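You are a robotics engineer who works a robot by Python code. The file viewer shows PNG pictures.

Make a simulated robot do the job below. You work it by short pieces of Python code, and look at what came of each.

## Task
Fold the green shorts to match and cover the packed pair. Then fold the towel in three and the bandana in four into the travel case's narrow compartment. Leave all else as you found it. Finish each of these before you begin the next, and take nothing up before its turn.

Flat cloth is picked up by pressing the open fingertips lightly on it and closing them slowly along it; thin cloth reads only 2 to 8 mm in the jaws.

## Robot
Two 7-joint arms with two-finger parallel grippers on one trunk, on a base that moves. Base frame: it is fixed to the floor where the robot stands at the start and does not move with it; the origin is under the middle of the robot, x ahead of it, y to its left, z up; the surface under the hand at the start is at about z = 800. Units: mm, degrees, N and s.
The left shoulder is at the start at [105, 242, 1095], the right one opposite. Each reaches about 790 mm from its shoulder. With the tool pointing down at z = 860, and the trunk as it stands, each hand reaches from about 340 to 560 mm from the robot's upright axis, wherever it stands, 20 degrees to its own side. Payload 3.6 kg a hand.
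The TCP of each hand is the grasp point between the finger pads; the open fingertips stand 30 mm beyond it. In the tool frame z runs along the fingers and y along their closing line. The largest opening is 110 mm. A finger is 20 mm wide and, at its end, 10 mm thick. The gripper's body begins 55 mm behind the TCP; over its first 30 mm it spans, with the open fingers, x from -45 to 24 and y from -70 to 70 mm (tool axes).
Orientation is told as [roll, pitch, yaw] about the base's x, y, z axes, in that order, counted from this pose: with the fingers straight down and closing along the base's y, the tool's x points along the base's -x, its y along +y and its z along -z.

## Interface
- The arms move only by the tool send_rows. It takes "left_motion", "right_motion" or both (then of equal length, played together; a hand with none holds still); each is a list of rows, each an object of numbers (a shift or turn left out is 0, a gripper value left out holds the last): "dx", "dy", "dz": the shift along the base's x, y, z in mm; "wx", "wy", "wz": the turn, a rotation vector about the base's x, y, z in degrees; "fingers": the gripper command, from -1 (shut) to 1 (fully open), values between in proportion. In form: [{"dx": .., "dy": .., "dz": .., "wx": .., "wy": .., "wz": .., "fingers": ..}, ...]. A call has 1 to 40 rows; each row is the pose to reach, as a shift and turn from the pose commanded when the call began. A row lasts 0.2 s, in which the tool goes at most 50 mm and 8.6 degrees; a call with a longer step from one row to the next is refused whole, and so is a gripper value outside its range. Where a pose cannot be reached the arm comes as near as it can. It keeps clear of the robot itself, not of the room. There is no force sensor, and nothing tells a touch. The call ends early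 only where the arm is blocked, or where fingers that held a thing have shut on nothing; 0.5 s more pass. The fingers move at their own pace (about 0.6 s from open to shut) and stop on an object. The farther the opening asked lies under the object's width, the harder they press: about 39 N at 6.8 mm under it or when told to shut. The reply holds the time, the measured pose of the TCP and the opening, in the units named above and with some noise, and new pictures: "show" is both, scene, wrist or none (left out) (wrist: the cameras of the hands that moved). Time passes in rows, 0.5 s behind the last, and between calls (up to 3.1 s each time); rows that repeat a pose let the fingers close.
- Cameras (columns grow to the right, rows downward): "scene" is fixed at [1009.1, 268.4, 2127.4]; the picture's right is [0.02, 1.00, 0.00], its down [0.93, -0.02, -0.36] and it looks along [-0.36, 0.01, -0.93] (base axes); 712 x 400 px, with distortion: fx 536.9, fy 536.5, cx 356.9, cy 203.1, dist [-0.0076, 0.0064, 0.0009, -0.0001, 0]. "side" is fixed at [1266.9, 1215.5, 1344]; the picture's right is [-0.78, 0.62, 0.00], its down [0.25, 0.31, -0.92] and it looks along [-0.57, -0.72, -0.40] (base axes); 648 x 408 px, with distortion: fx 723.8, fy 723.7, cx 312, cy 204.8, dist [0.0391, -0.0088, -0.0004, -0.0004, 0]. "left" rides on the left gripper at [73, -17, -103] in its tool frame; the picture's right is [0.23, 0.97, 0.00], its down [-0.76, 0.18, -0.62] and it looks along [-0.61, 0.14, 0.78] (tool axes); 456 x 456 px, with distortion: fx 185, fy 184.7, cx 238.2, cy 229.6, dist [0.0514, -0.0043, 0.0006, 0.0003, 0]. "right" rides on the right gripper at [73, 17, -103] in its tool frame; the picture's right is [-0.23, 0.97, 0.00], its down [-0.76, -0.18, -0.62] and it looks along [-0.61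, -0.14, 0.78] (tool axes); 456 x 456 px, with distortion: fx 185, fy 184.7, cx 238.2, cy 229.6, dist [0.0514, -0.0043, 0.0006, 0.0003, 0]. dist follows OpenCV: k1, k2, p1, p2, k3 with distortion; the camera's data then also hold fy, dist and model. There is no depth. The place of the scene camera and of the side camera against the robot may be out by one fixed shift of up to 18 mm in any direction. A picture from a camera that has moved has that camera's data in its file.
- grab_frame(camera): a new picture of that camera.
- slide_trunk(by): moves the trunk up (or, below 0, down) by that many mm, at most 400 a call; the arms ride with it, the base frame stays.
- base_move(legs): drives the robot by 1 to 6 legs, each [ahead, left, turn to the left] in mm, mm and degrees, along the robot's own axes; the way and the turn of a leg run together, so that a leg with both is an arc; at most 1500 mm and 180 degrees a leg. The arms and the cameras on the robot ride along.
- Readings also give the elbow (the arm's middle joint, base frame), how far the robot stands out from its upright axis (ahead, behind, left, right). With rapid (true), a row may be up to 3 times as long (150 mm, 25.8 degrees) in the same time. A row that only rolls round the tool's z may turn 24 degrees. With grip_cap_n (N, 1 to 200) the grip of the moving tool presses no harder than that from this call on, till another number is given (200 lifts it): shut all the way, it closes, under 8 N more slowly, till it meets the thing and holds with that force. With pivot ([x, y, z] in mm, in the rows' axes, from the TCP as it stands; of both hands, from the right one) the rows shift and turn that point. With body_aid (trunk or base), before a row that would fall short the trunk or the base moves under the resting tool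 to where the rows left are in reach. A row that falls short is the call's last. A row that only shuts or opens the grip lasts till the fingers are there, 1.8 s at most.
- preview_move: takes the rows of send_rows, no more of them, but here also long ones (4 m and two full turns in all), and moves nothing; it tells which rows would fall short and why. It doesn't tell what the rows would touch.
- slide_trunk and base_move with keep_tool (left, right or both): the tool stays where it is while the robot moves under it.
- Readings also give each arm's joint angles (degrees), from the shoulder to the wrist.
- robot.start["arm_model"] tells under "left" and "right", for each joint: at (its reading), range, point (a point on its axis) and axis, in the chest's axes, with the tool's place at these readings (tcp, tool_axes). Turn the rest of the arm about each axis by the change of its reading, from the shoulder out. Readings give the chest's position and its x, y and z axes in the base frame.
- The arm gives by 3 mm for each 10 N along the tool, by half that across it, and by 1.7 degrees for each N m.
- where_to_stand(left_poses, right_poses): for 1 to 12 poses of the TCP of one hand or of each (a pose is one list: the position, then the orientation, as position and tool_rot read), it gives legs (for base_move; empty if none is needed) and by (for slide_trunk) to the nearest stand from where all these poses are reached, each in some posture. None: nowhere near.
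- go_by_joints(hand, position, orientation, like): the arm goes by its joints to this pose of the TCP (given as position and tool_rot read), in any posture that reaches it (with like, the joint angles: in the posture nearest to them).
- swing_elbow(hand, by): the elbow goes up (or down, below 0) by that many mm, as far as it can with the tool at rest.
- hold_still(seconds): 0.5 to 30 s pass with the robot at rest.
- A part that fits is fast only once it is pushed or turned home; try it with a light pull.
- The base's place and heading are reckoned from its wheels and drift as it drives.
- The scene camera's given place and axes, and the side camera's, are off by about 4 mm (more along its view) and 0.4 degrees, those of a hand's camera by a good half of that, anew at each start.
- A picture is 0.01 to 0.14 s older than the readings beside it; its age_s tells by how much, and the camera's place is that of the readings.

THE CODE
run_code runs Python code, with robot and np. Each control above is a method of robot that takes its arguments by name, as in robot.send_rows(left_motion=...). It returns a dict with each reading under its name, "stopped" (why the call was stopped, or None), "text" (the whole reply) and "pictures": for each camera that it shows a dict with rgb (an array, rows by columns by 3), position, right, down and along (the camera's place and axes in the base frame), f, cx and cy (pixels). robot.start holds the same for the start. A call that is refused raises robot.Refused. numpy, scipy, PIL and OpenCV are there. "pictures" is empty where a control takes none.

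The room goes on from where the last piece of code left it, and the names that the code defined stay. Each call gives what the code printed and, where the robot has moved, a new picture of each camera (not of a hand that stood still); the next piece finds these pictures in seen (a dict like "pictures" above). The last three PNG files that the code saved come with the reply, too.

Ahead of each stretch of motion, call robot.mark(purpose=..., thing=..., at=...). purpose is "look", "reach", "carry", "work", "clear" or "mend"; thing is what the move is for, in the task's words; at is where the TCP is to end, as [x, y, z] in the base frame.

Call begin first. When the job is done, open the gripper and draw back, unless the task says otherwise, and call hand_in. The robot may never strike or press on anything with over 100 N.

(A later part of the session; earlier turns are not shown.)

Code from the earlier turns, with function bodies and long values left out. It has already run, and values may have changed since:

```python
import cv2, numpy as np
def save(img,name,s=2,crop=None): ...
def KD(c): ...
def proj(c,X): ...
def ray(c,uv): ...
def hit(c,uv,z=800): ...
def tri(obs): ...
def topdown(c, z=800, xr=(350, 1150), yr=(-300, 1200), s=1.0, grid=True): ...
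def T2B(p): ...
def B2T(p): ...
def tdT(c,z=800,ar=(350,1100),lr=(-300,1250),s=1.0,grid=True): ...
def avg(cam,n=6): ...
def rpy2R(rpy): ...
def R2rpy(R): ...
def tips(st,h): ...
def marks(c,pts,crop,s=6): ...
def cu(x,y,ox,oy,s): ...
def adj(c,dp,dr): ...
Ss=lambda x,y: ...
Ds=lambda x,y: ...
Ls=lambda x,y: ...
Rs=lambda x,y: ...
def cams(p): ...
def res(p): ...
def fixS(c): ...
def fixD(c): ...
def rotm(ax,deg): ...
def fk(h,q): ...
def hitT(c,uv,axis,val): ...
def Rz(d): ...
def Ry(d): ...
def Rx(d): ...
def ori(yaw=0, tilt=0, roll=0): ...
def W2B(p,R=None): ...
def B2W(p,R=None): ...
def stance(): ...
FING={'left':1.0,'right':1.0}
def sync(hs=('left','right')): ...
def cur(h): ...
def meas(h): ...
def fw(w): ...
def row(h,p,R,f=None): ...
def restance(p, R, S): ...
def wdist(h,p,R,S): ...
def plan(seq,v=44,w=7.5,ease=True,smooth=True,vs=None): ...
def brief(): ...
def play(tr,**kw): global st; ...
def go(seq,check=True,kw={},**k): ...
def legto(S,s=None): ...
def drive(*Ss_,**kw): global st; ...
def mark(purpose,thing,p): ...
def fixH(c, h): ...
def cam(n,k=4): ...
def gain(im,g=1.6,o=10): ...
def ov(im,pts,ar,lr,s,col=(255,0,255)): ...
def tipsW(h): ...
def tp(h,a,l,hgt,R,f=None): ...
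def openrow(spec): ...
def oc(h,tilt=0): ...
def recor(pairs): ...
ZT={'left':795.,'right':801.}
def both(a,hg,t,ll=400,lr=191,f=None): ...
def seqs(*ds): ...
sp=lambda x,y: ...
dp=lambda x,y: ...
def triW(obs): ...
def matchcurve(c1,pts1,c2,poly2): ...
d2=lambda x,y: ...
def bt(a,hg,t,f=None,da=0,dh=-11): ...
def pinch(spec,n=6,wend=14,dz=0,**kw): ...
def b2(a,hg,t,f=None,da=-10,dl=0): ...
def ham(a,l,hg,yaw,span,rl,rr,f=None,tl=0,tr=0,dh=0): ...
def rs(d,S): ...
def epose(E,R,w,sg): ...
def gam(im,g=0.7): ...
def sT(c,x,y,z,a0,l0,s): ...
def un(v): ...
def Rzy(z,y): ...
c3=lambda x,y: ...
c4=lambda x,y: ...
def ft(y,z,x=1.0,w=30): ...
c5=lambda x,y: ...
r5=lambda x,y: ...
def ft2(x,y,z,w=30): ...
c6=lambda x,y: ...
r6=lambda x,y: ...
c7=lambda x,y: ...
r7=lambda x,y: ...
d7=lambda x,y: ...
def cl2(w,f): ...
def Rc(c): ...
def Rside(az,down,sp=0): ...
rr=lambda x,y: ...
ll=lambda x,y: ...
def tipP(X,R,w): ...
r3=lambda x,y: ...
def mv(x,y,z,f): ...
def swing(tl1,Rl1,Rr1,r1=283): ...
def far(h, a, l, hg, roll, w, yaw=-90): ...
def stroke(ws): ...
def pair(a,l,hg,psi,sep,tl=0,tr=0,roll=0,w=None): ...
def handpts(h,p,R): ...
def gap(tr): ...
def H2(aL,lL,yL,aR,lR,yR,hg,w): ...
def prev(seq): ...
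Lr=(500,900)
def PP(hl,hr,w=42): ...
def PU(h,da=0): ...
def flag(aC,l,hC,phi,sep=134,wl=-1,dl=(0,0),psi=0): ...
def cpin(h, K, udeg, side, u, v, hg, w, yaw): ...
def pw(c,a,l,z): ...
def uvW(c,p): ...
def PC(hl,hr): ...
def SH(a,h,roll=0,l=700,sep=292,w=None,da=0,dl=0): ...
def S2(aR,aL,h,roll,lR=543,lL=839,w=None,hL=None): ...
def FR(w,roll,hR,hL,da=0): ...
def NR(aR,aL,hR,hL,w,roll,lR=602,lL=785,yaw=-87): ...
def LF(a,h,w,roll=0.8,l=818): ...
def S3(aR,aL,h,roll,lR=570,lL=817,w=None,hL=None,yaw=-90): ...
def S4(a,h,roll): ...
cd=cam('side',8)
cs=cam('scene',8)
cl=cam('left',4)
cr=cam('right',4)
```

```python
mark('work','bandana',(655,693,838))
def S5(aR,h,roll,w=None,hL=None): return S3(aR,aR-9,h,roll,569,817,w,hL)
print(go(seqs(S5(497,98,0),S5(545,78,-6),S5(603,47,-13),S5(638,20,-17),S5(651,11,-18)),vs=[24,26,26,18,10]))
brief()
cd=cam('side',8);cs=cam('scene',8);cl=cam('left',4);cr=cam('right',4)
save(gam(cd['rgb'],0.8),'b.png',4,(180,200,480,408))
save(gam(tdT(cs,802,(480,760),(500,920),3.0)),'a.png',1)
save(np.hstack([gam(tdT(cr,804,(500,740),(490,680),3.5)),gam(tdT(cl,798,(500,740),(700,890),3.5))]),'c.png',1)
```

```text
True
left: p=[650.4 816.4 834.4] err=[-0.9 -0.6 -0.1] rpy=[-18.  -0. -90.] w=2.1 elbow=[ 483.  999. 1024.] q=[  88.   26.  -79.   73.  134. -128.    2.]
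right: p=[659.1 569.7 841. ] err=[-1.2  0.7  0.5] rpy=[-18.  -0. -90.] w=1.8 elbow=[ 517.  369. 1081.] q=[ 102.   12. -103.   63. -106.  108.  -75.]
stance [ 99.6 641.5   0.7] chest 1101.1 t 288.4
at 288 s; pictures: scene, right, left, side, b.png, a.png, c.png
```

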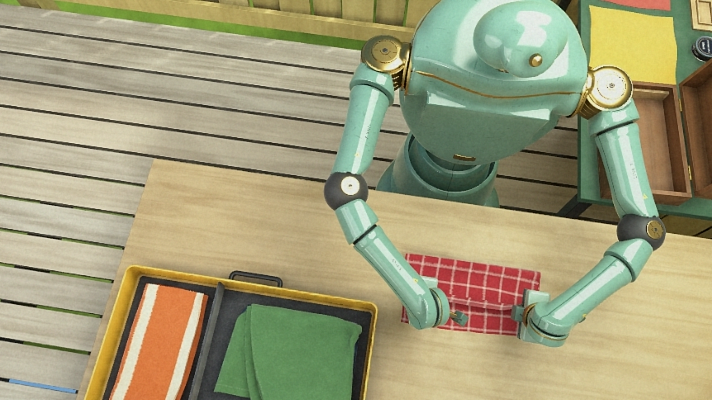

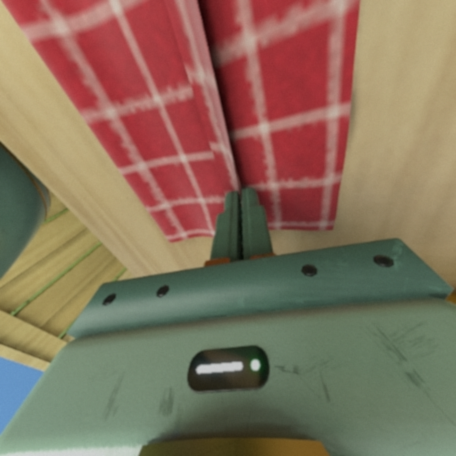

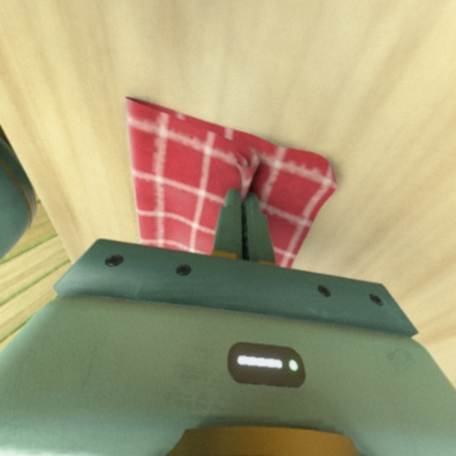

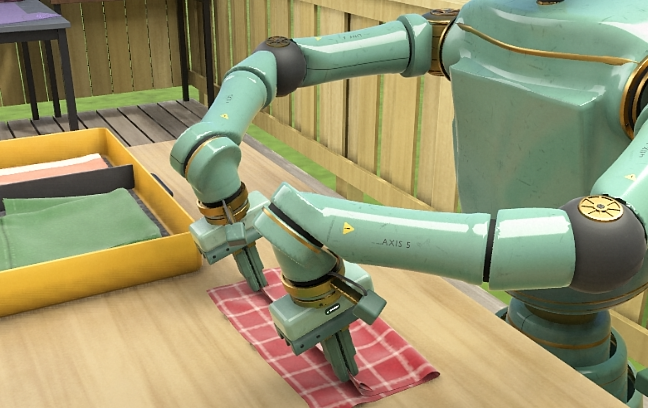

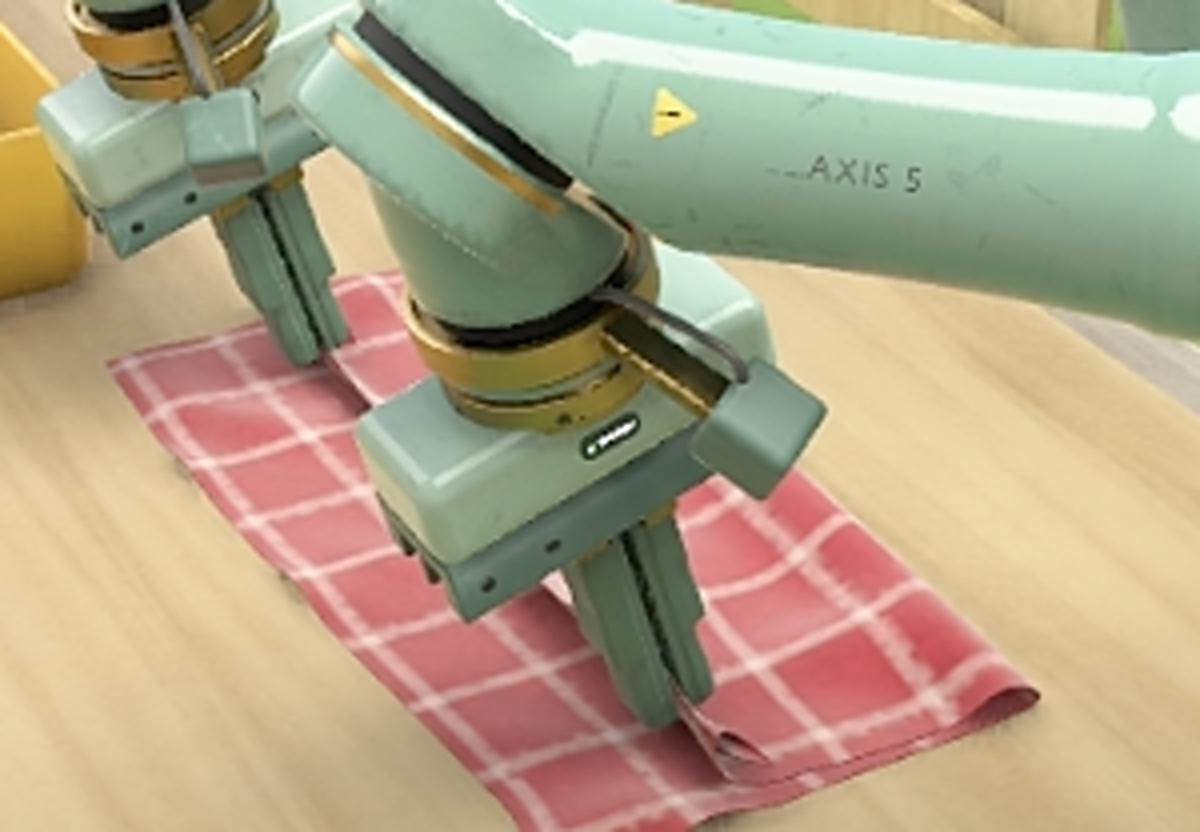

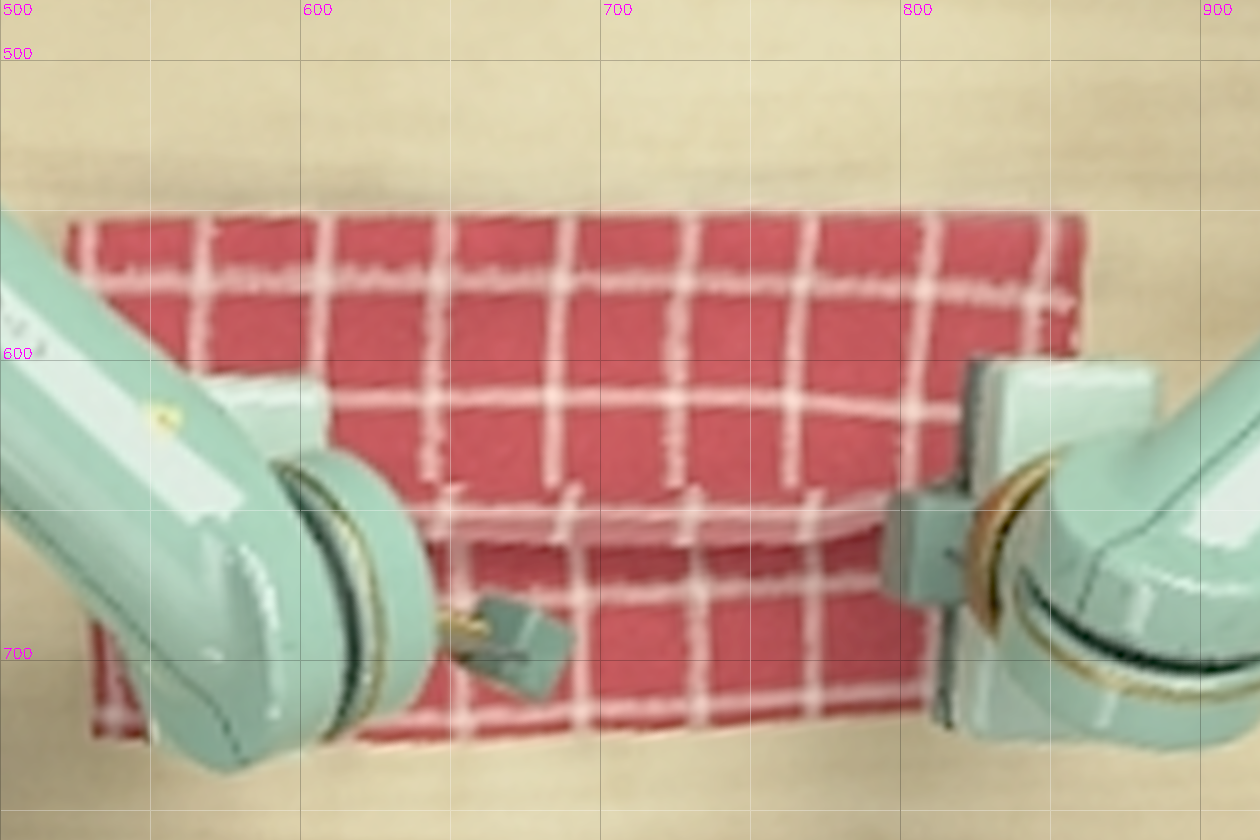

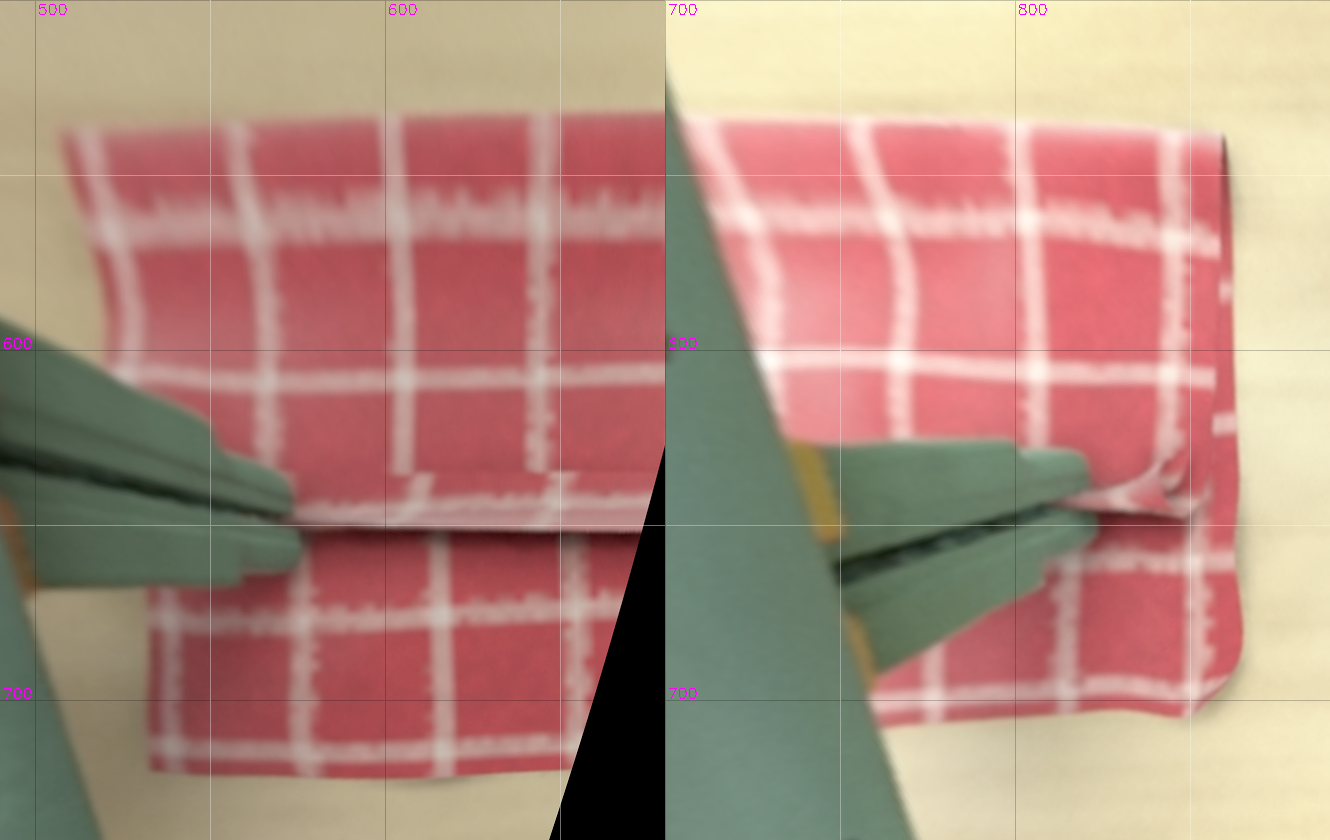

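```python
mark('clear','bandana',(615,693,865))
s=[S5(652,13,-15,14),S5(653,17,-12,20)]
play({h:[d[h] for d in s] for h in ('left','right')})
def ST(aR,aL,hR,hL,w,roll,lR=602,lL=785,yaw=-90):
    return {'left':epose([aL,lL,ZT['left']+hL],ori(yaw,0,roll),w,-1),'right':epose([aR,lR,ZT['right']+hR],ori(yaw,0,roll),w,-1)}
print(go(seqs(S5(657,45,-8,20),ST(615,608,46,46,16,-2,590,797),ST(598,592,30,30,14,-2)),v=24))
brief()
cd=cam('side',8);cs=cam('scene',8);cl=cam('left',4);cr=cam('right',4)
save(gam(cd['rgb'],0.8),'b.png',4,(180,200,480,408))
save(gam(tdT(cs,802,(480,760),(500,920),3.0)),'a.png',1)
save(np.hstack([gam(tdT(cr,804,(500,740),(510,700),3.5)),gam(tdT(cl,798,(500,740),(700,890),3.5))]),'c.png',1)
```

```text
True
left: p=[599.2 784.  854.7] err=[-0.8 -1.  -0. ] rpy=[ -2.   0. -90.] w=14.1 elbow=[ 466. 1036. 1026.] q=[  88.   34.  -79.  103.  119. -118.   17.]
right: p=[605.4 602.5 860.6] err=[-0.6  0.5 -0.1] rpy=[ -2.   0. -90.] w=13.8 elbow=[ 511.  334. 1091.] q=[ 103.   18.  -98.   93. -119.   99.  -45.]
stance [ 99.6 641.5   0.7] chest 1101.0 t 291.1
at 291 s; pictures: scene, right, left, side, b.png, a.png, c.png
```

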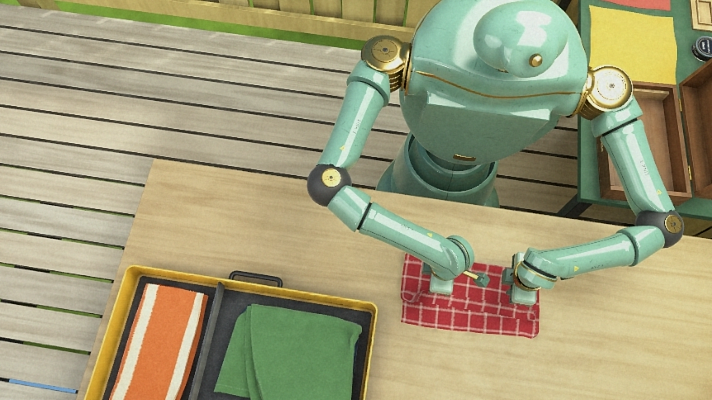

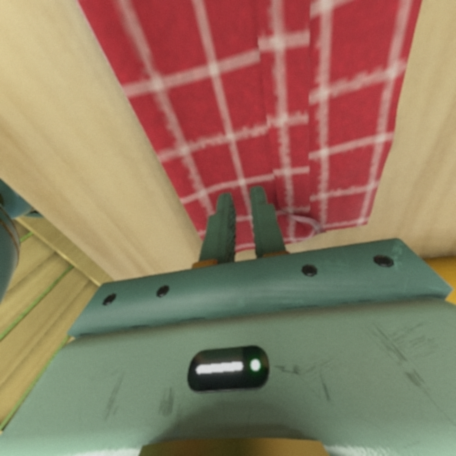

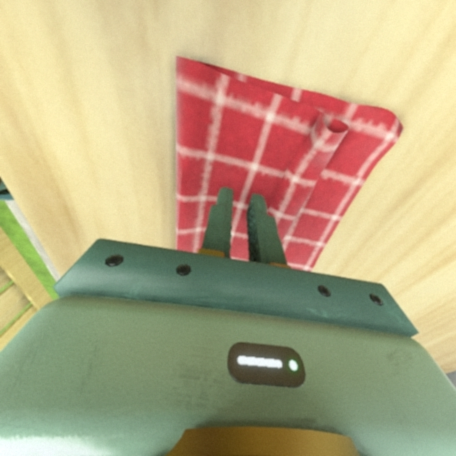

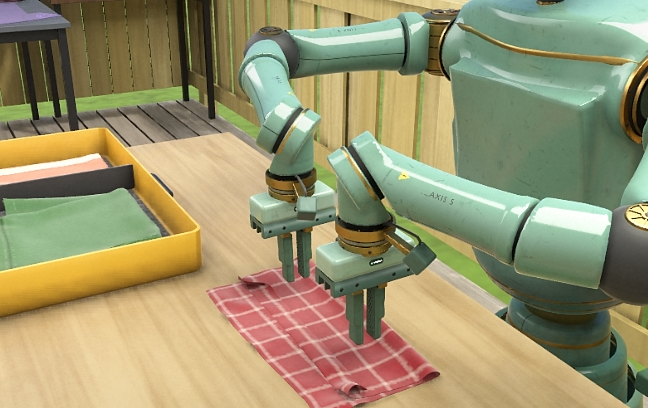

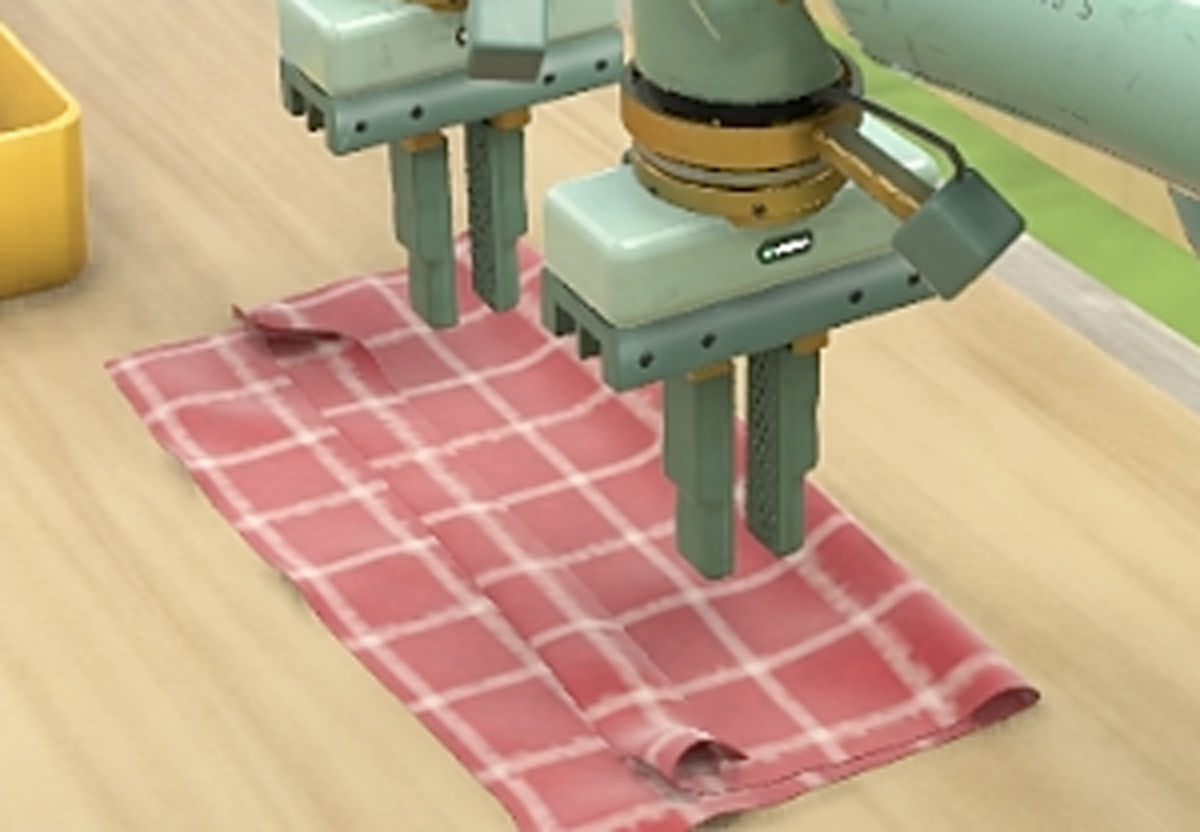

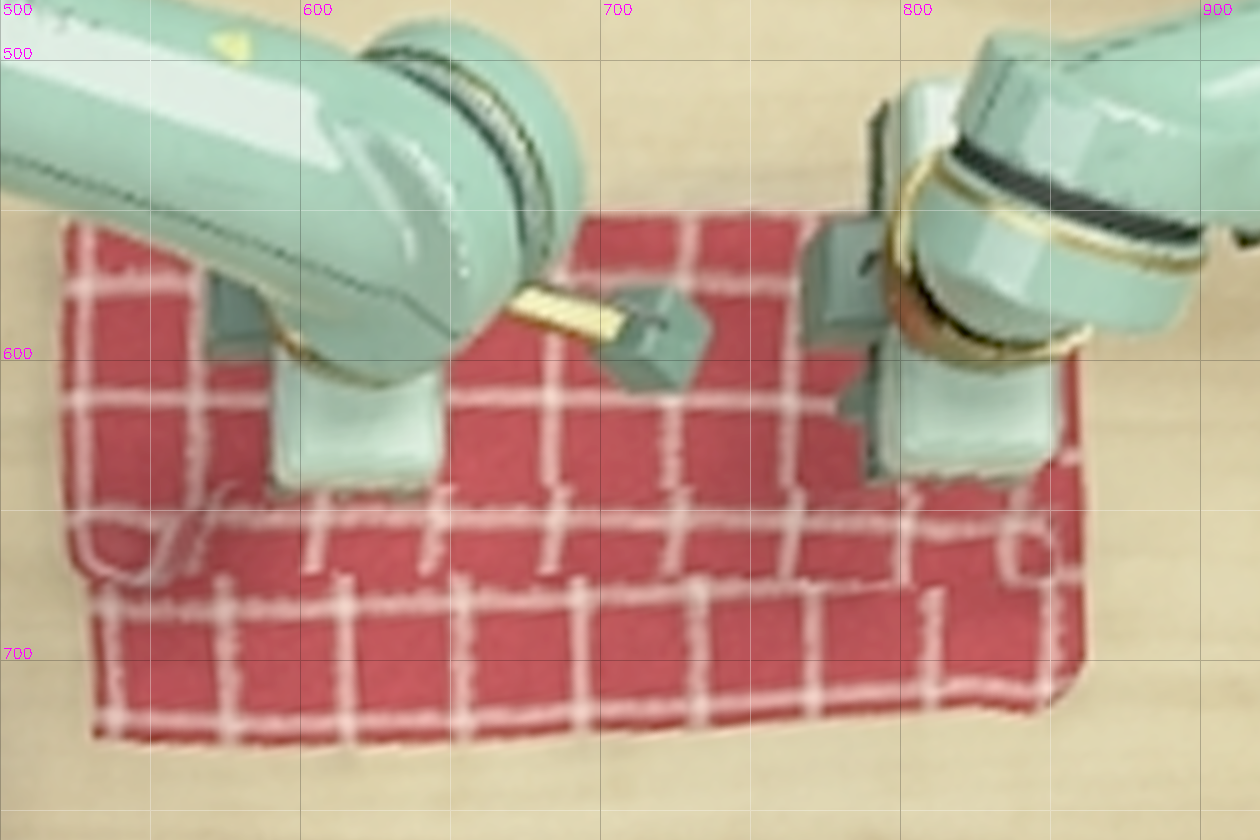

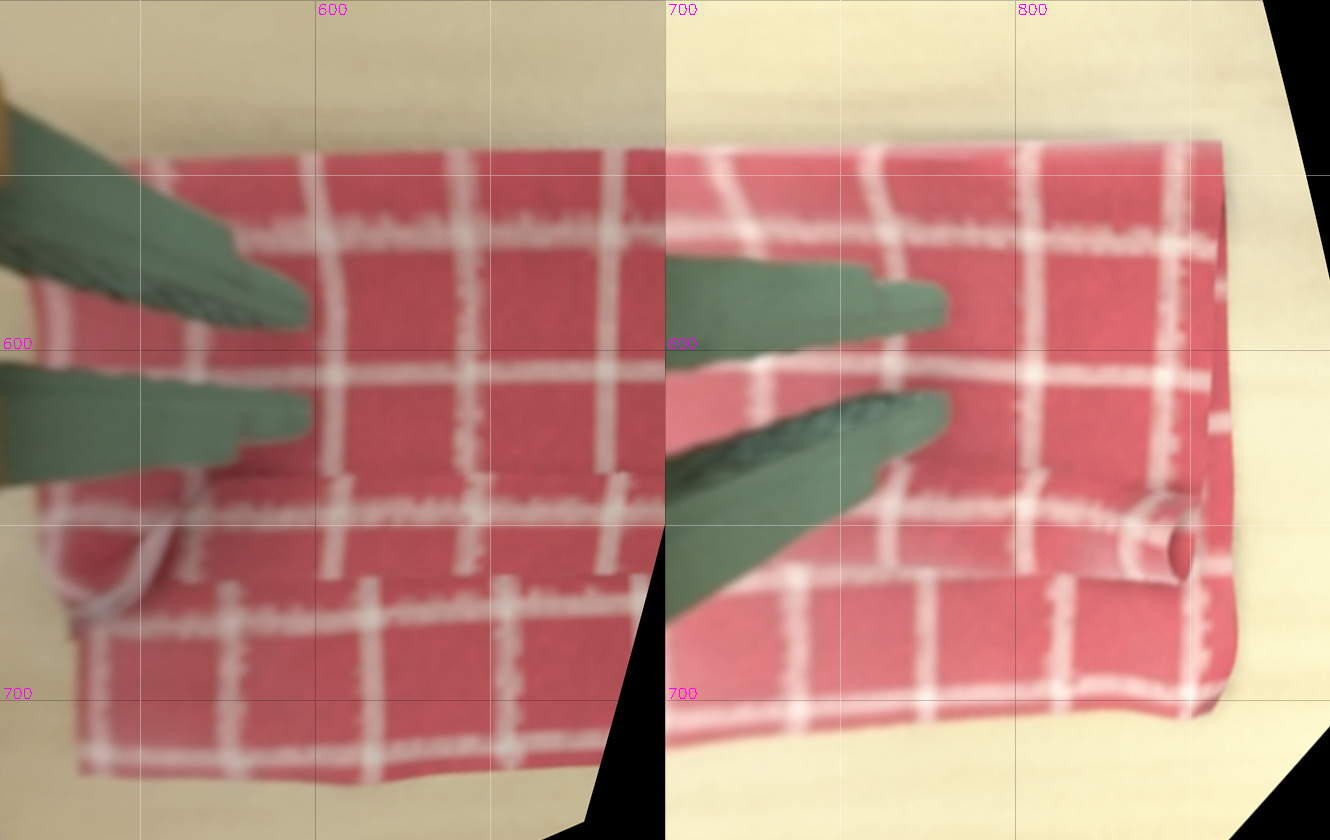

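```python
mark('work','bandana',(650,693,828))
print(go(seqs(ST(603,601,12,12,14,2,592,797),ST(603,601,0.8,0.6,14,2,592,797)),vs=[18,6]))
brief()
s=[ST(603,601,0.8,0.6,w,2,592,797) for w in (19,24,29,35,42,50,58,66,74,82,88)]
print(play({h:[d[h] for d in s] for h in ('left','right')}))
brief()
cd=cam('side',8);cs=cam('scene',8);cl=cam('left',4);cr=cam('right',4)
save(gam(cd['rgb'],0.8),'b.png',4,(180,200,480,408))
save(gam(tdT(cs,802,(480,760),(500,920),3.0)),'a.png',1)
save(np.hstack([gam(tdT(cr,804,(500,740),(510,700),3.5)),gam(tdT(cl,798,(500,740),(700,890),3.5))]),'c.png',1)
```

```text
True
left: p=[606.4 796.4 828. ] err=[-0.5 -0.6  2.2] rpy=[  2.  -0. -90.] w=14.1 elbow=[ 453. 1045. 1006.] q=[  82.   36.  -77.  104.  109. -114.   12.]
right: p=[608.  592.3 834.5] err=[-1.   0.3  2.5] rpy=[  2.   0. -90.] w=13.8 elbow=[ 509.  323. 1077.] q=[ 101.   20. -100.   96. -124.   95.  -41.]
stance [ 99.6 641.5   0.7] chest 1101.4 t 292.4
True
left: p=[642.1 796.6 829. ] err=[-1.9 -0.4  1.9] rpy=[  2.   0. -90.] w=87.7 elbow=[ 463. 1027. 1003.] q=[  82.   32.  -75.   94.  109. -115.    6.]
right: p=[643.4 592.3 835.6] err=[-2.6  0.3  2.3] rpy=[  1.  -0. -90.] w=88.3 elbow=[ 511.  338. 1079.] q=[ 101.   18. -100.   86. -121.   94.  -49.]
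stance [ 99.6 641.5   0.7] chest 1101.9 t 295.0
at 295 s; pictures: scene, right, left, side, b.png, a.png, c.png
```

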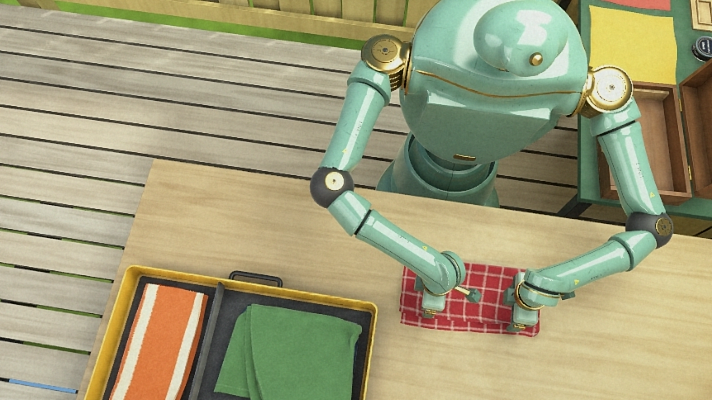

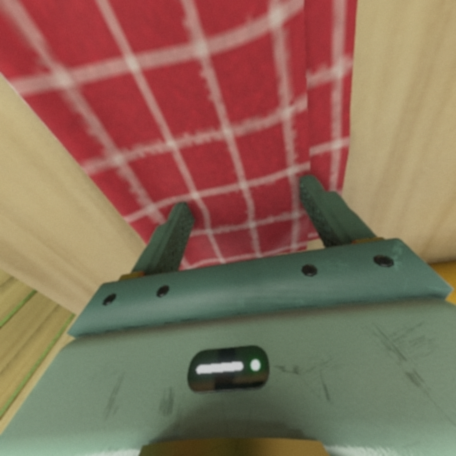

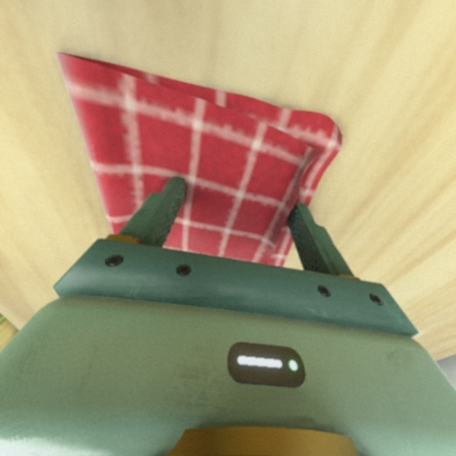

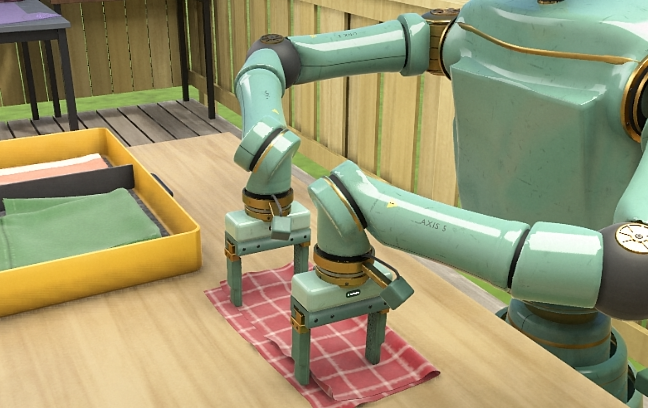

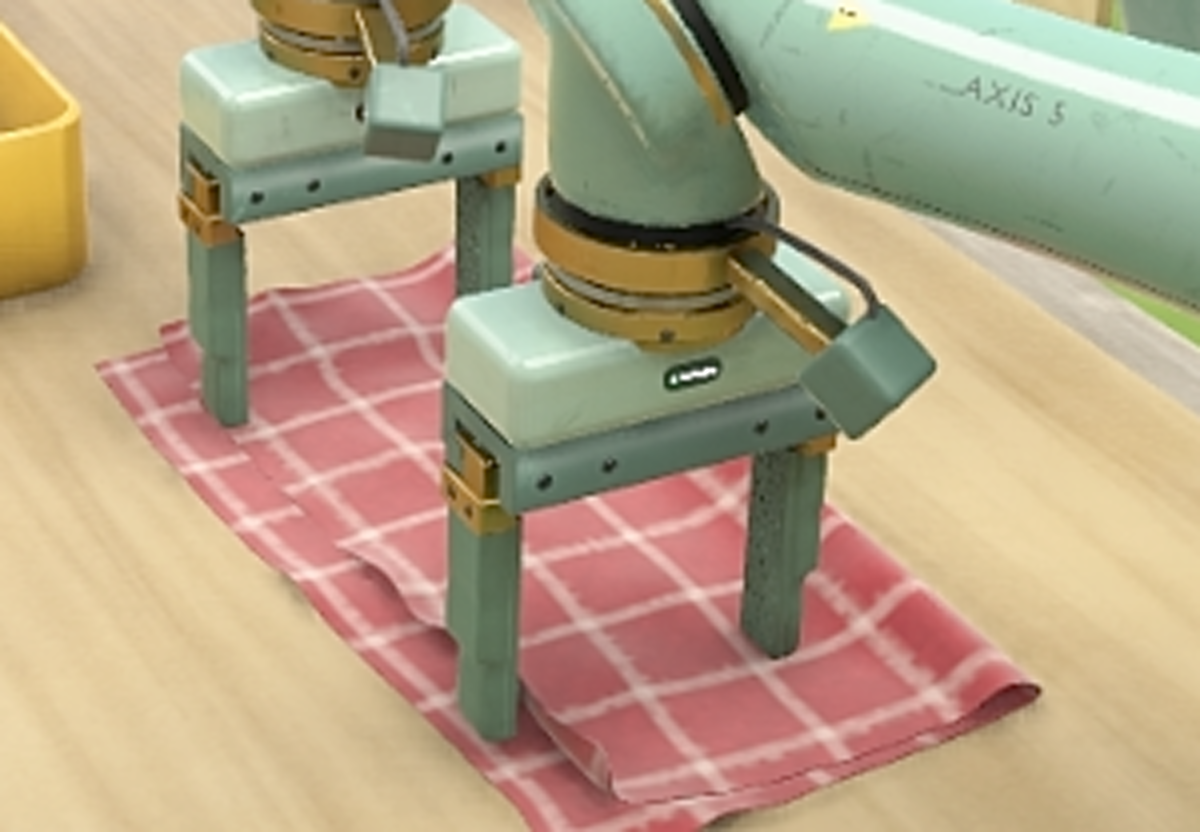

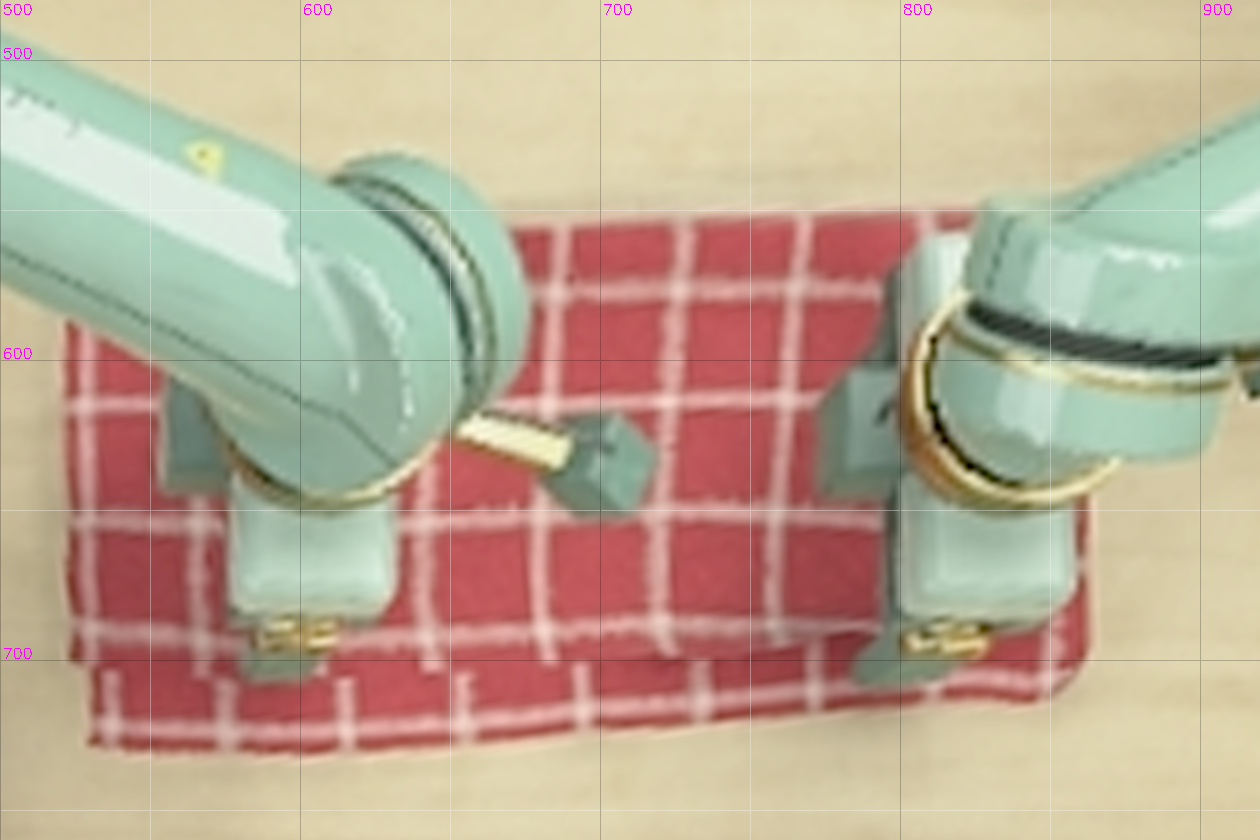

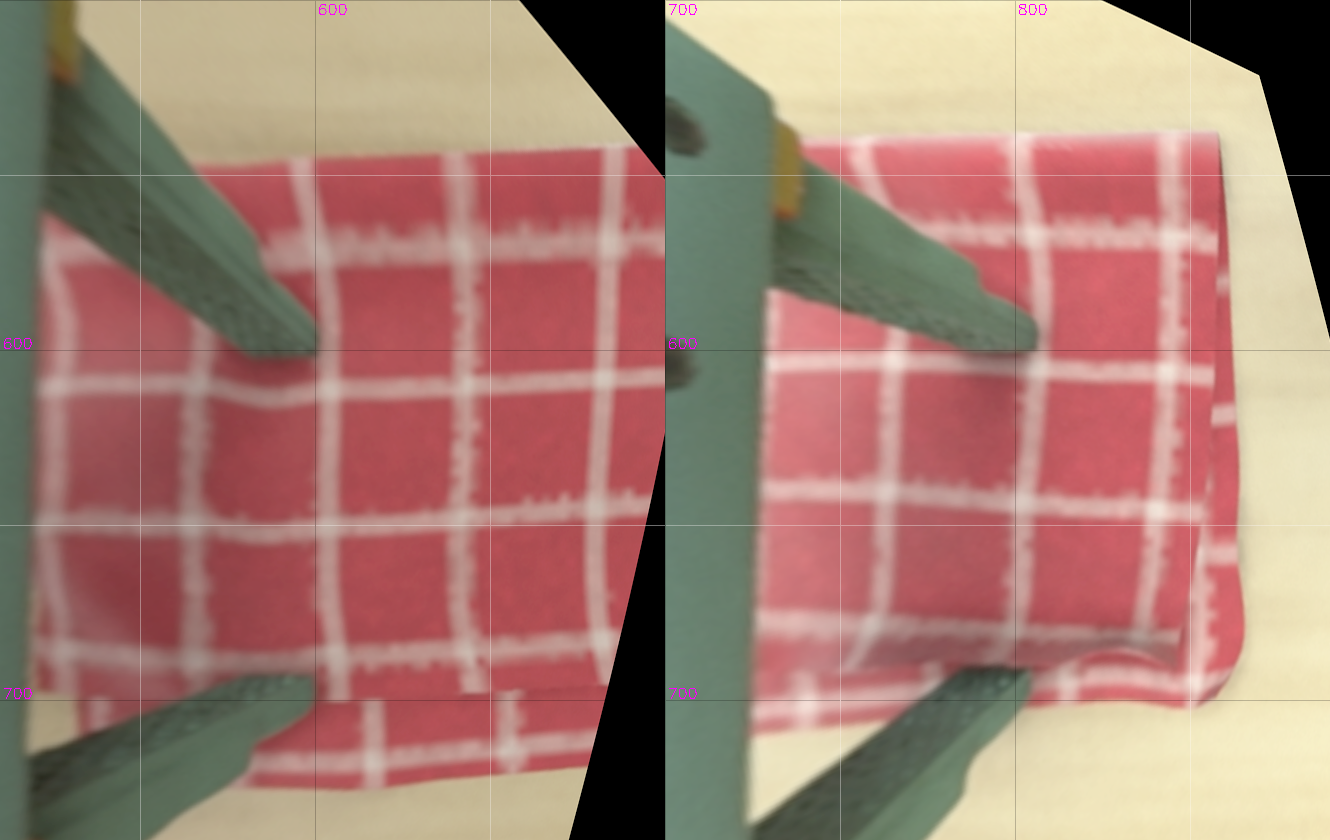

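```python
d0={h:(cur(h)[0]+np.array([0,0,26]),cur(h)[1],FING[h]) for h in ('left','right')}
def PM(hl,hr,w=48,aL=556,lL=693,aR=710,lR=694): return {'left':tp('left',aL,lL,hl,ori(1),fw(w) if w>0 else -1.),'right':tp('right',aR,lR,hr,ori(181),fw(w) if w>0 else -1.)}
app=seqs(d0,H2(590,785,-45,675,610,-135,42,70),H2(556,730,-3,710,660,-177,36,52),PM(28,28))
tr=plan(app);print(len(tr['left']),gap(tr))
rest=seqs(PM(0,0),PM(100,100),pair(615,680,185,0,154),pair(625,650,230,-45,154),pair(640,610,250,-90,154,roll=15))
t=prev({h:app[h]+rest[h] for h in app});print(t[:700])
if 'every row' in t and min(gap(tr))>20:
    mark('reach','bandana',(633,693,830));print(go(app))
    brief()
    cl=cam('left');cr=cam('right');cs=cam('scene');cd=cam('side')
    im=np.vstack([gam(tdT(cl,ZT['left']+3,(510,650),Lr,3)),gam(tdT(cr,ZT['right']+3,(610,750),Lr,3))]);save(im,'a.png',1)
    save(gam(cd['rgb'],.8),'b.png',4,(180,200,480,408))
```

```text
15 [63, 63, 66, 74, 74, 68, 67, 64, 54, 47, 48, 51, 57, 62, 64]
every row is in reach
True
left: p=[555.5 692.5 853.4] err=[-0.5 -0.5  0.4] rpy=[ 0. -0.  1.] w=49.3 elbow=[ 499.  975. 1071.] q=[  99.   22.  -95.  106.  116. -103.  118.]
right: p=[708.5 694.6 859.1] err=[-1.5  0.6  0.1] rpy=[   0.   -0. -179.] w=47.0 elbow=[ 505.  490. 1071.] q=[  99.  -10.  -92.   40. -125.  104.   18.]
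stance [ 99.6 641.5   0.7] chest 1101.3 t 298.6
at 299 s; pictures: scene, right, left, side, a.png, b.png
```

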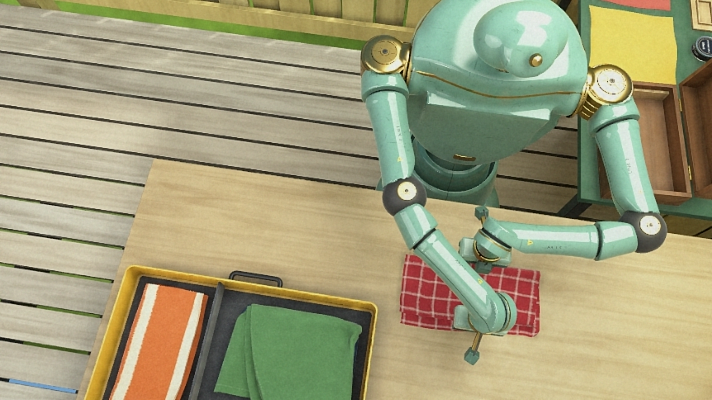

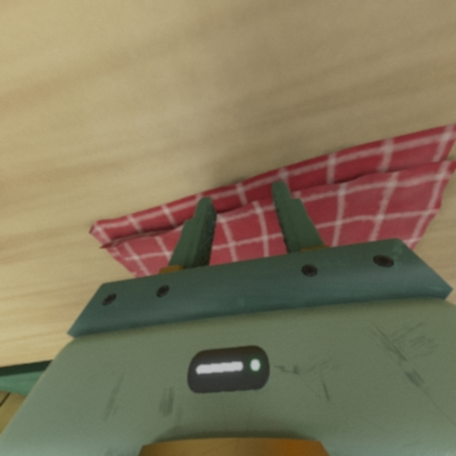

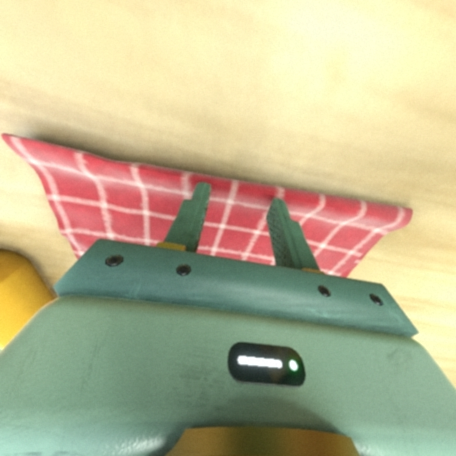

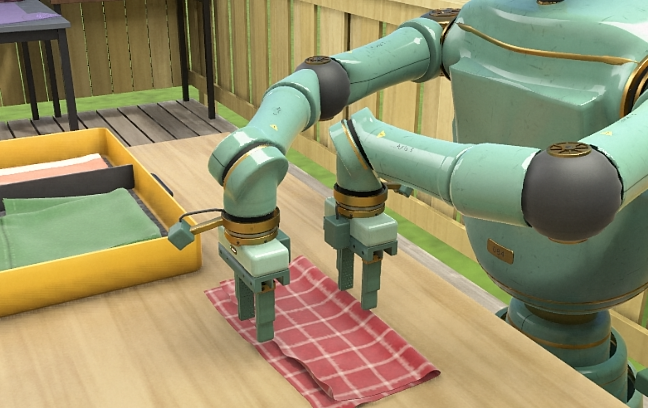

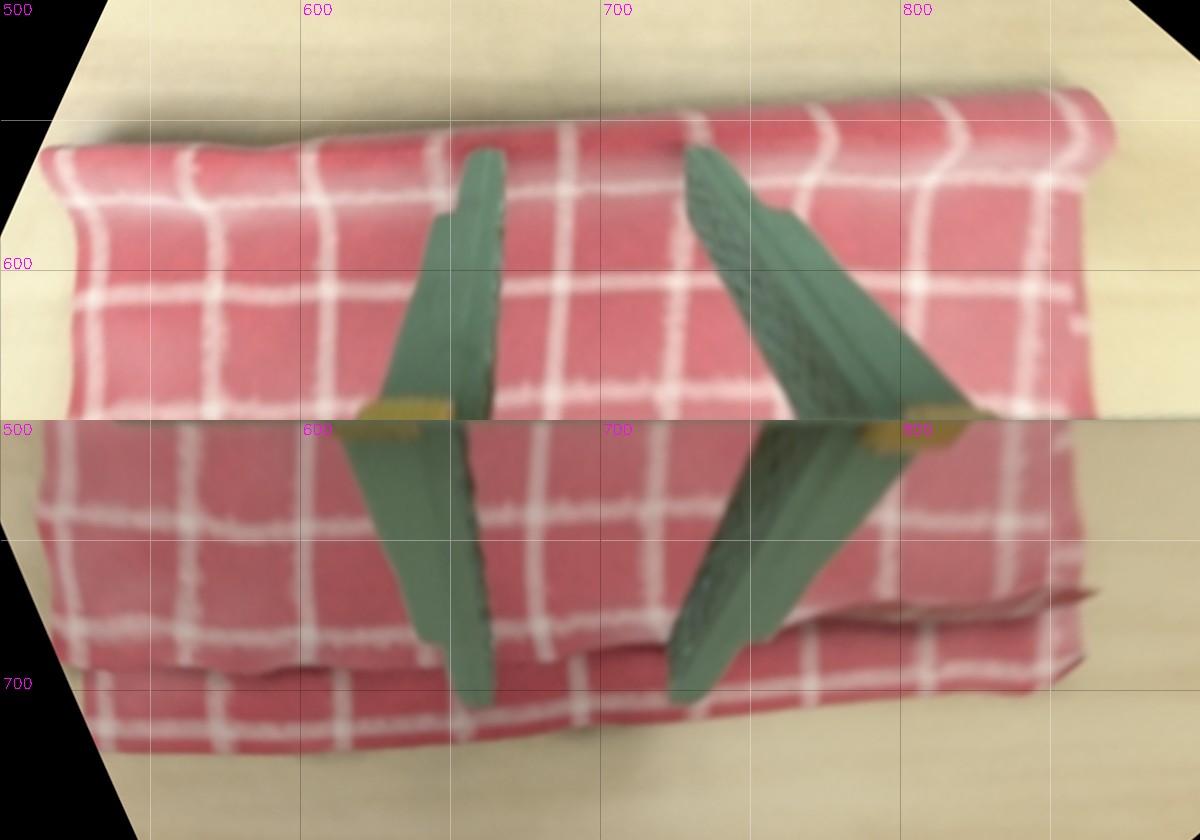

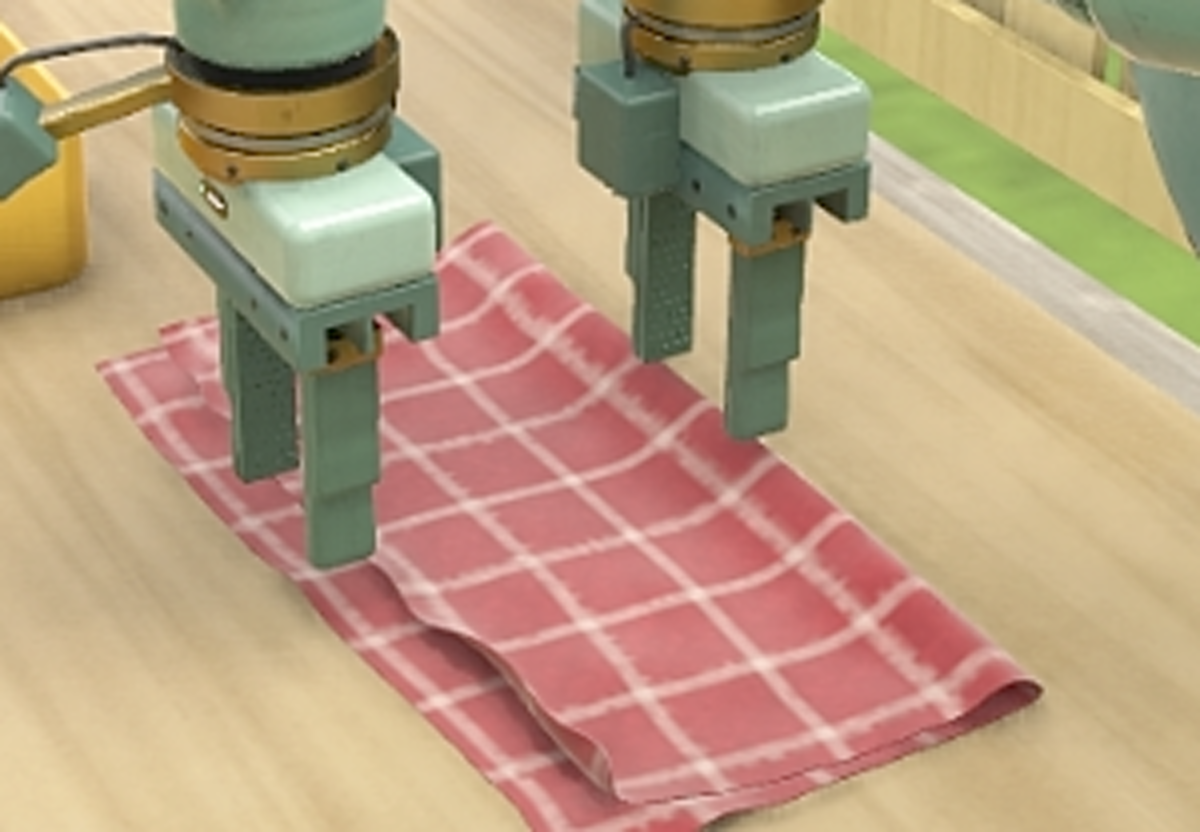

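```python
def PM(hl,hr,w=48,aL=553,lL=688,aR=704,lR=695): return {'left':tp('left',aL,lL,hl,ori(3),fw(w) if w>0 else -1.),'right':tp('right',aR,lR,hr,ori(183),fw(w) if w>0 else -1.)}
mark('reach','bandana',(628,692,828))
print(go(seqs(PM(12,12),PM(0.3,-0.8)),vs=[20,6]))
brief()
for h in ('left','right'): print(h,'tip heights',[round(x[2]-ZT[h],2) for x in tipsW(h)])
cl=cam('left');cr=cam('right');cd=cam('side')
im=np.vstack([gam(tdT(cl,ZT['left']+3,(510,650),Lr,3)),gam(tdT(cr,ZT['right']+3,(610,750),Lr,3))]);save(im,'a.png',1)
```

```text
True
left: p=[552.2 686.9 828.1] err=[-0.8 -1.1  2.8] rpy=[-0. -0.  3.] w=48.0 elbow=[ 498.  970. 1051.] q=[  95.   20.  -95.  105.  112. -102.  119.]
right: p=[703.6 695.1 835.4] err=[-0.4  0.1  5.2] rpy=[   0.    0. -177.] w=47.0 elbow=[ 503.  489. 1058.] q=[  96.  -10.  -92.   40. -126.  101.   18.]
stance [ 99.6 641.5   0.7] chest 1102.8 t 300.1
left tip heights [np.float64(3.15), np.float64(3.05)]
right tip heights [np.float64(4.3), np.float64(4.5)]
at 300 s; pictures: scene, right, left, side, a.png
```

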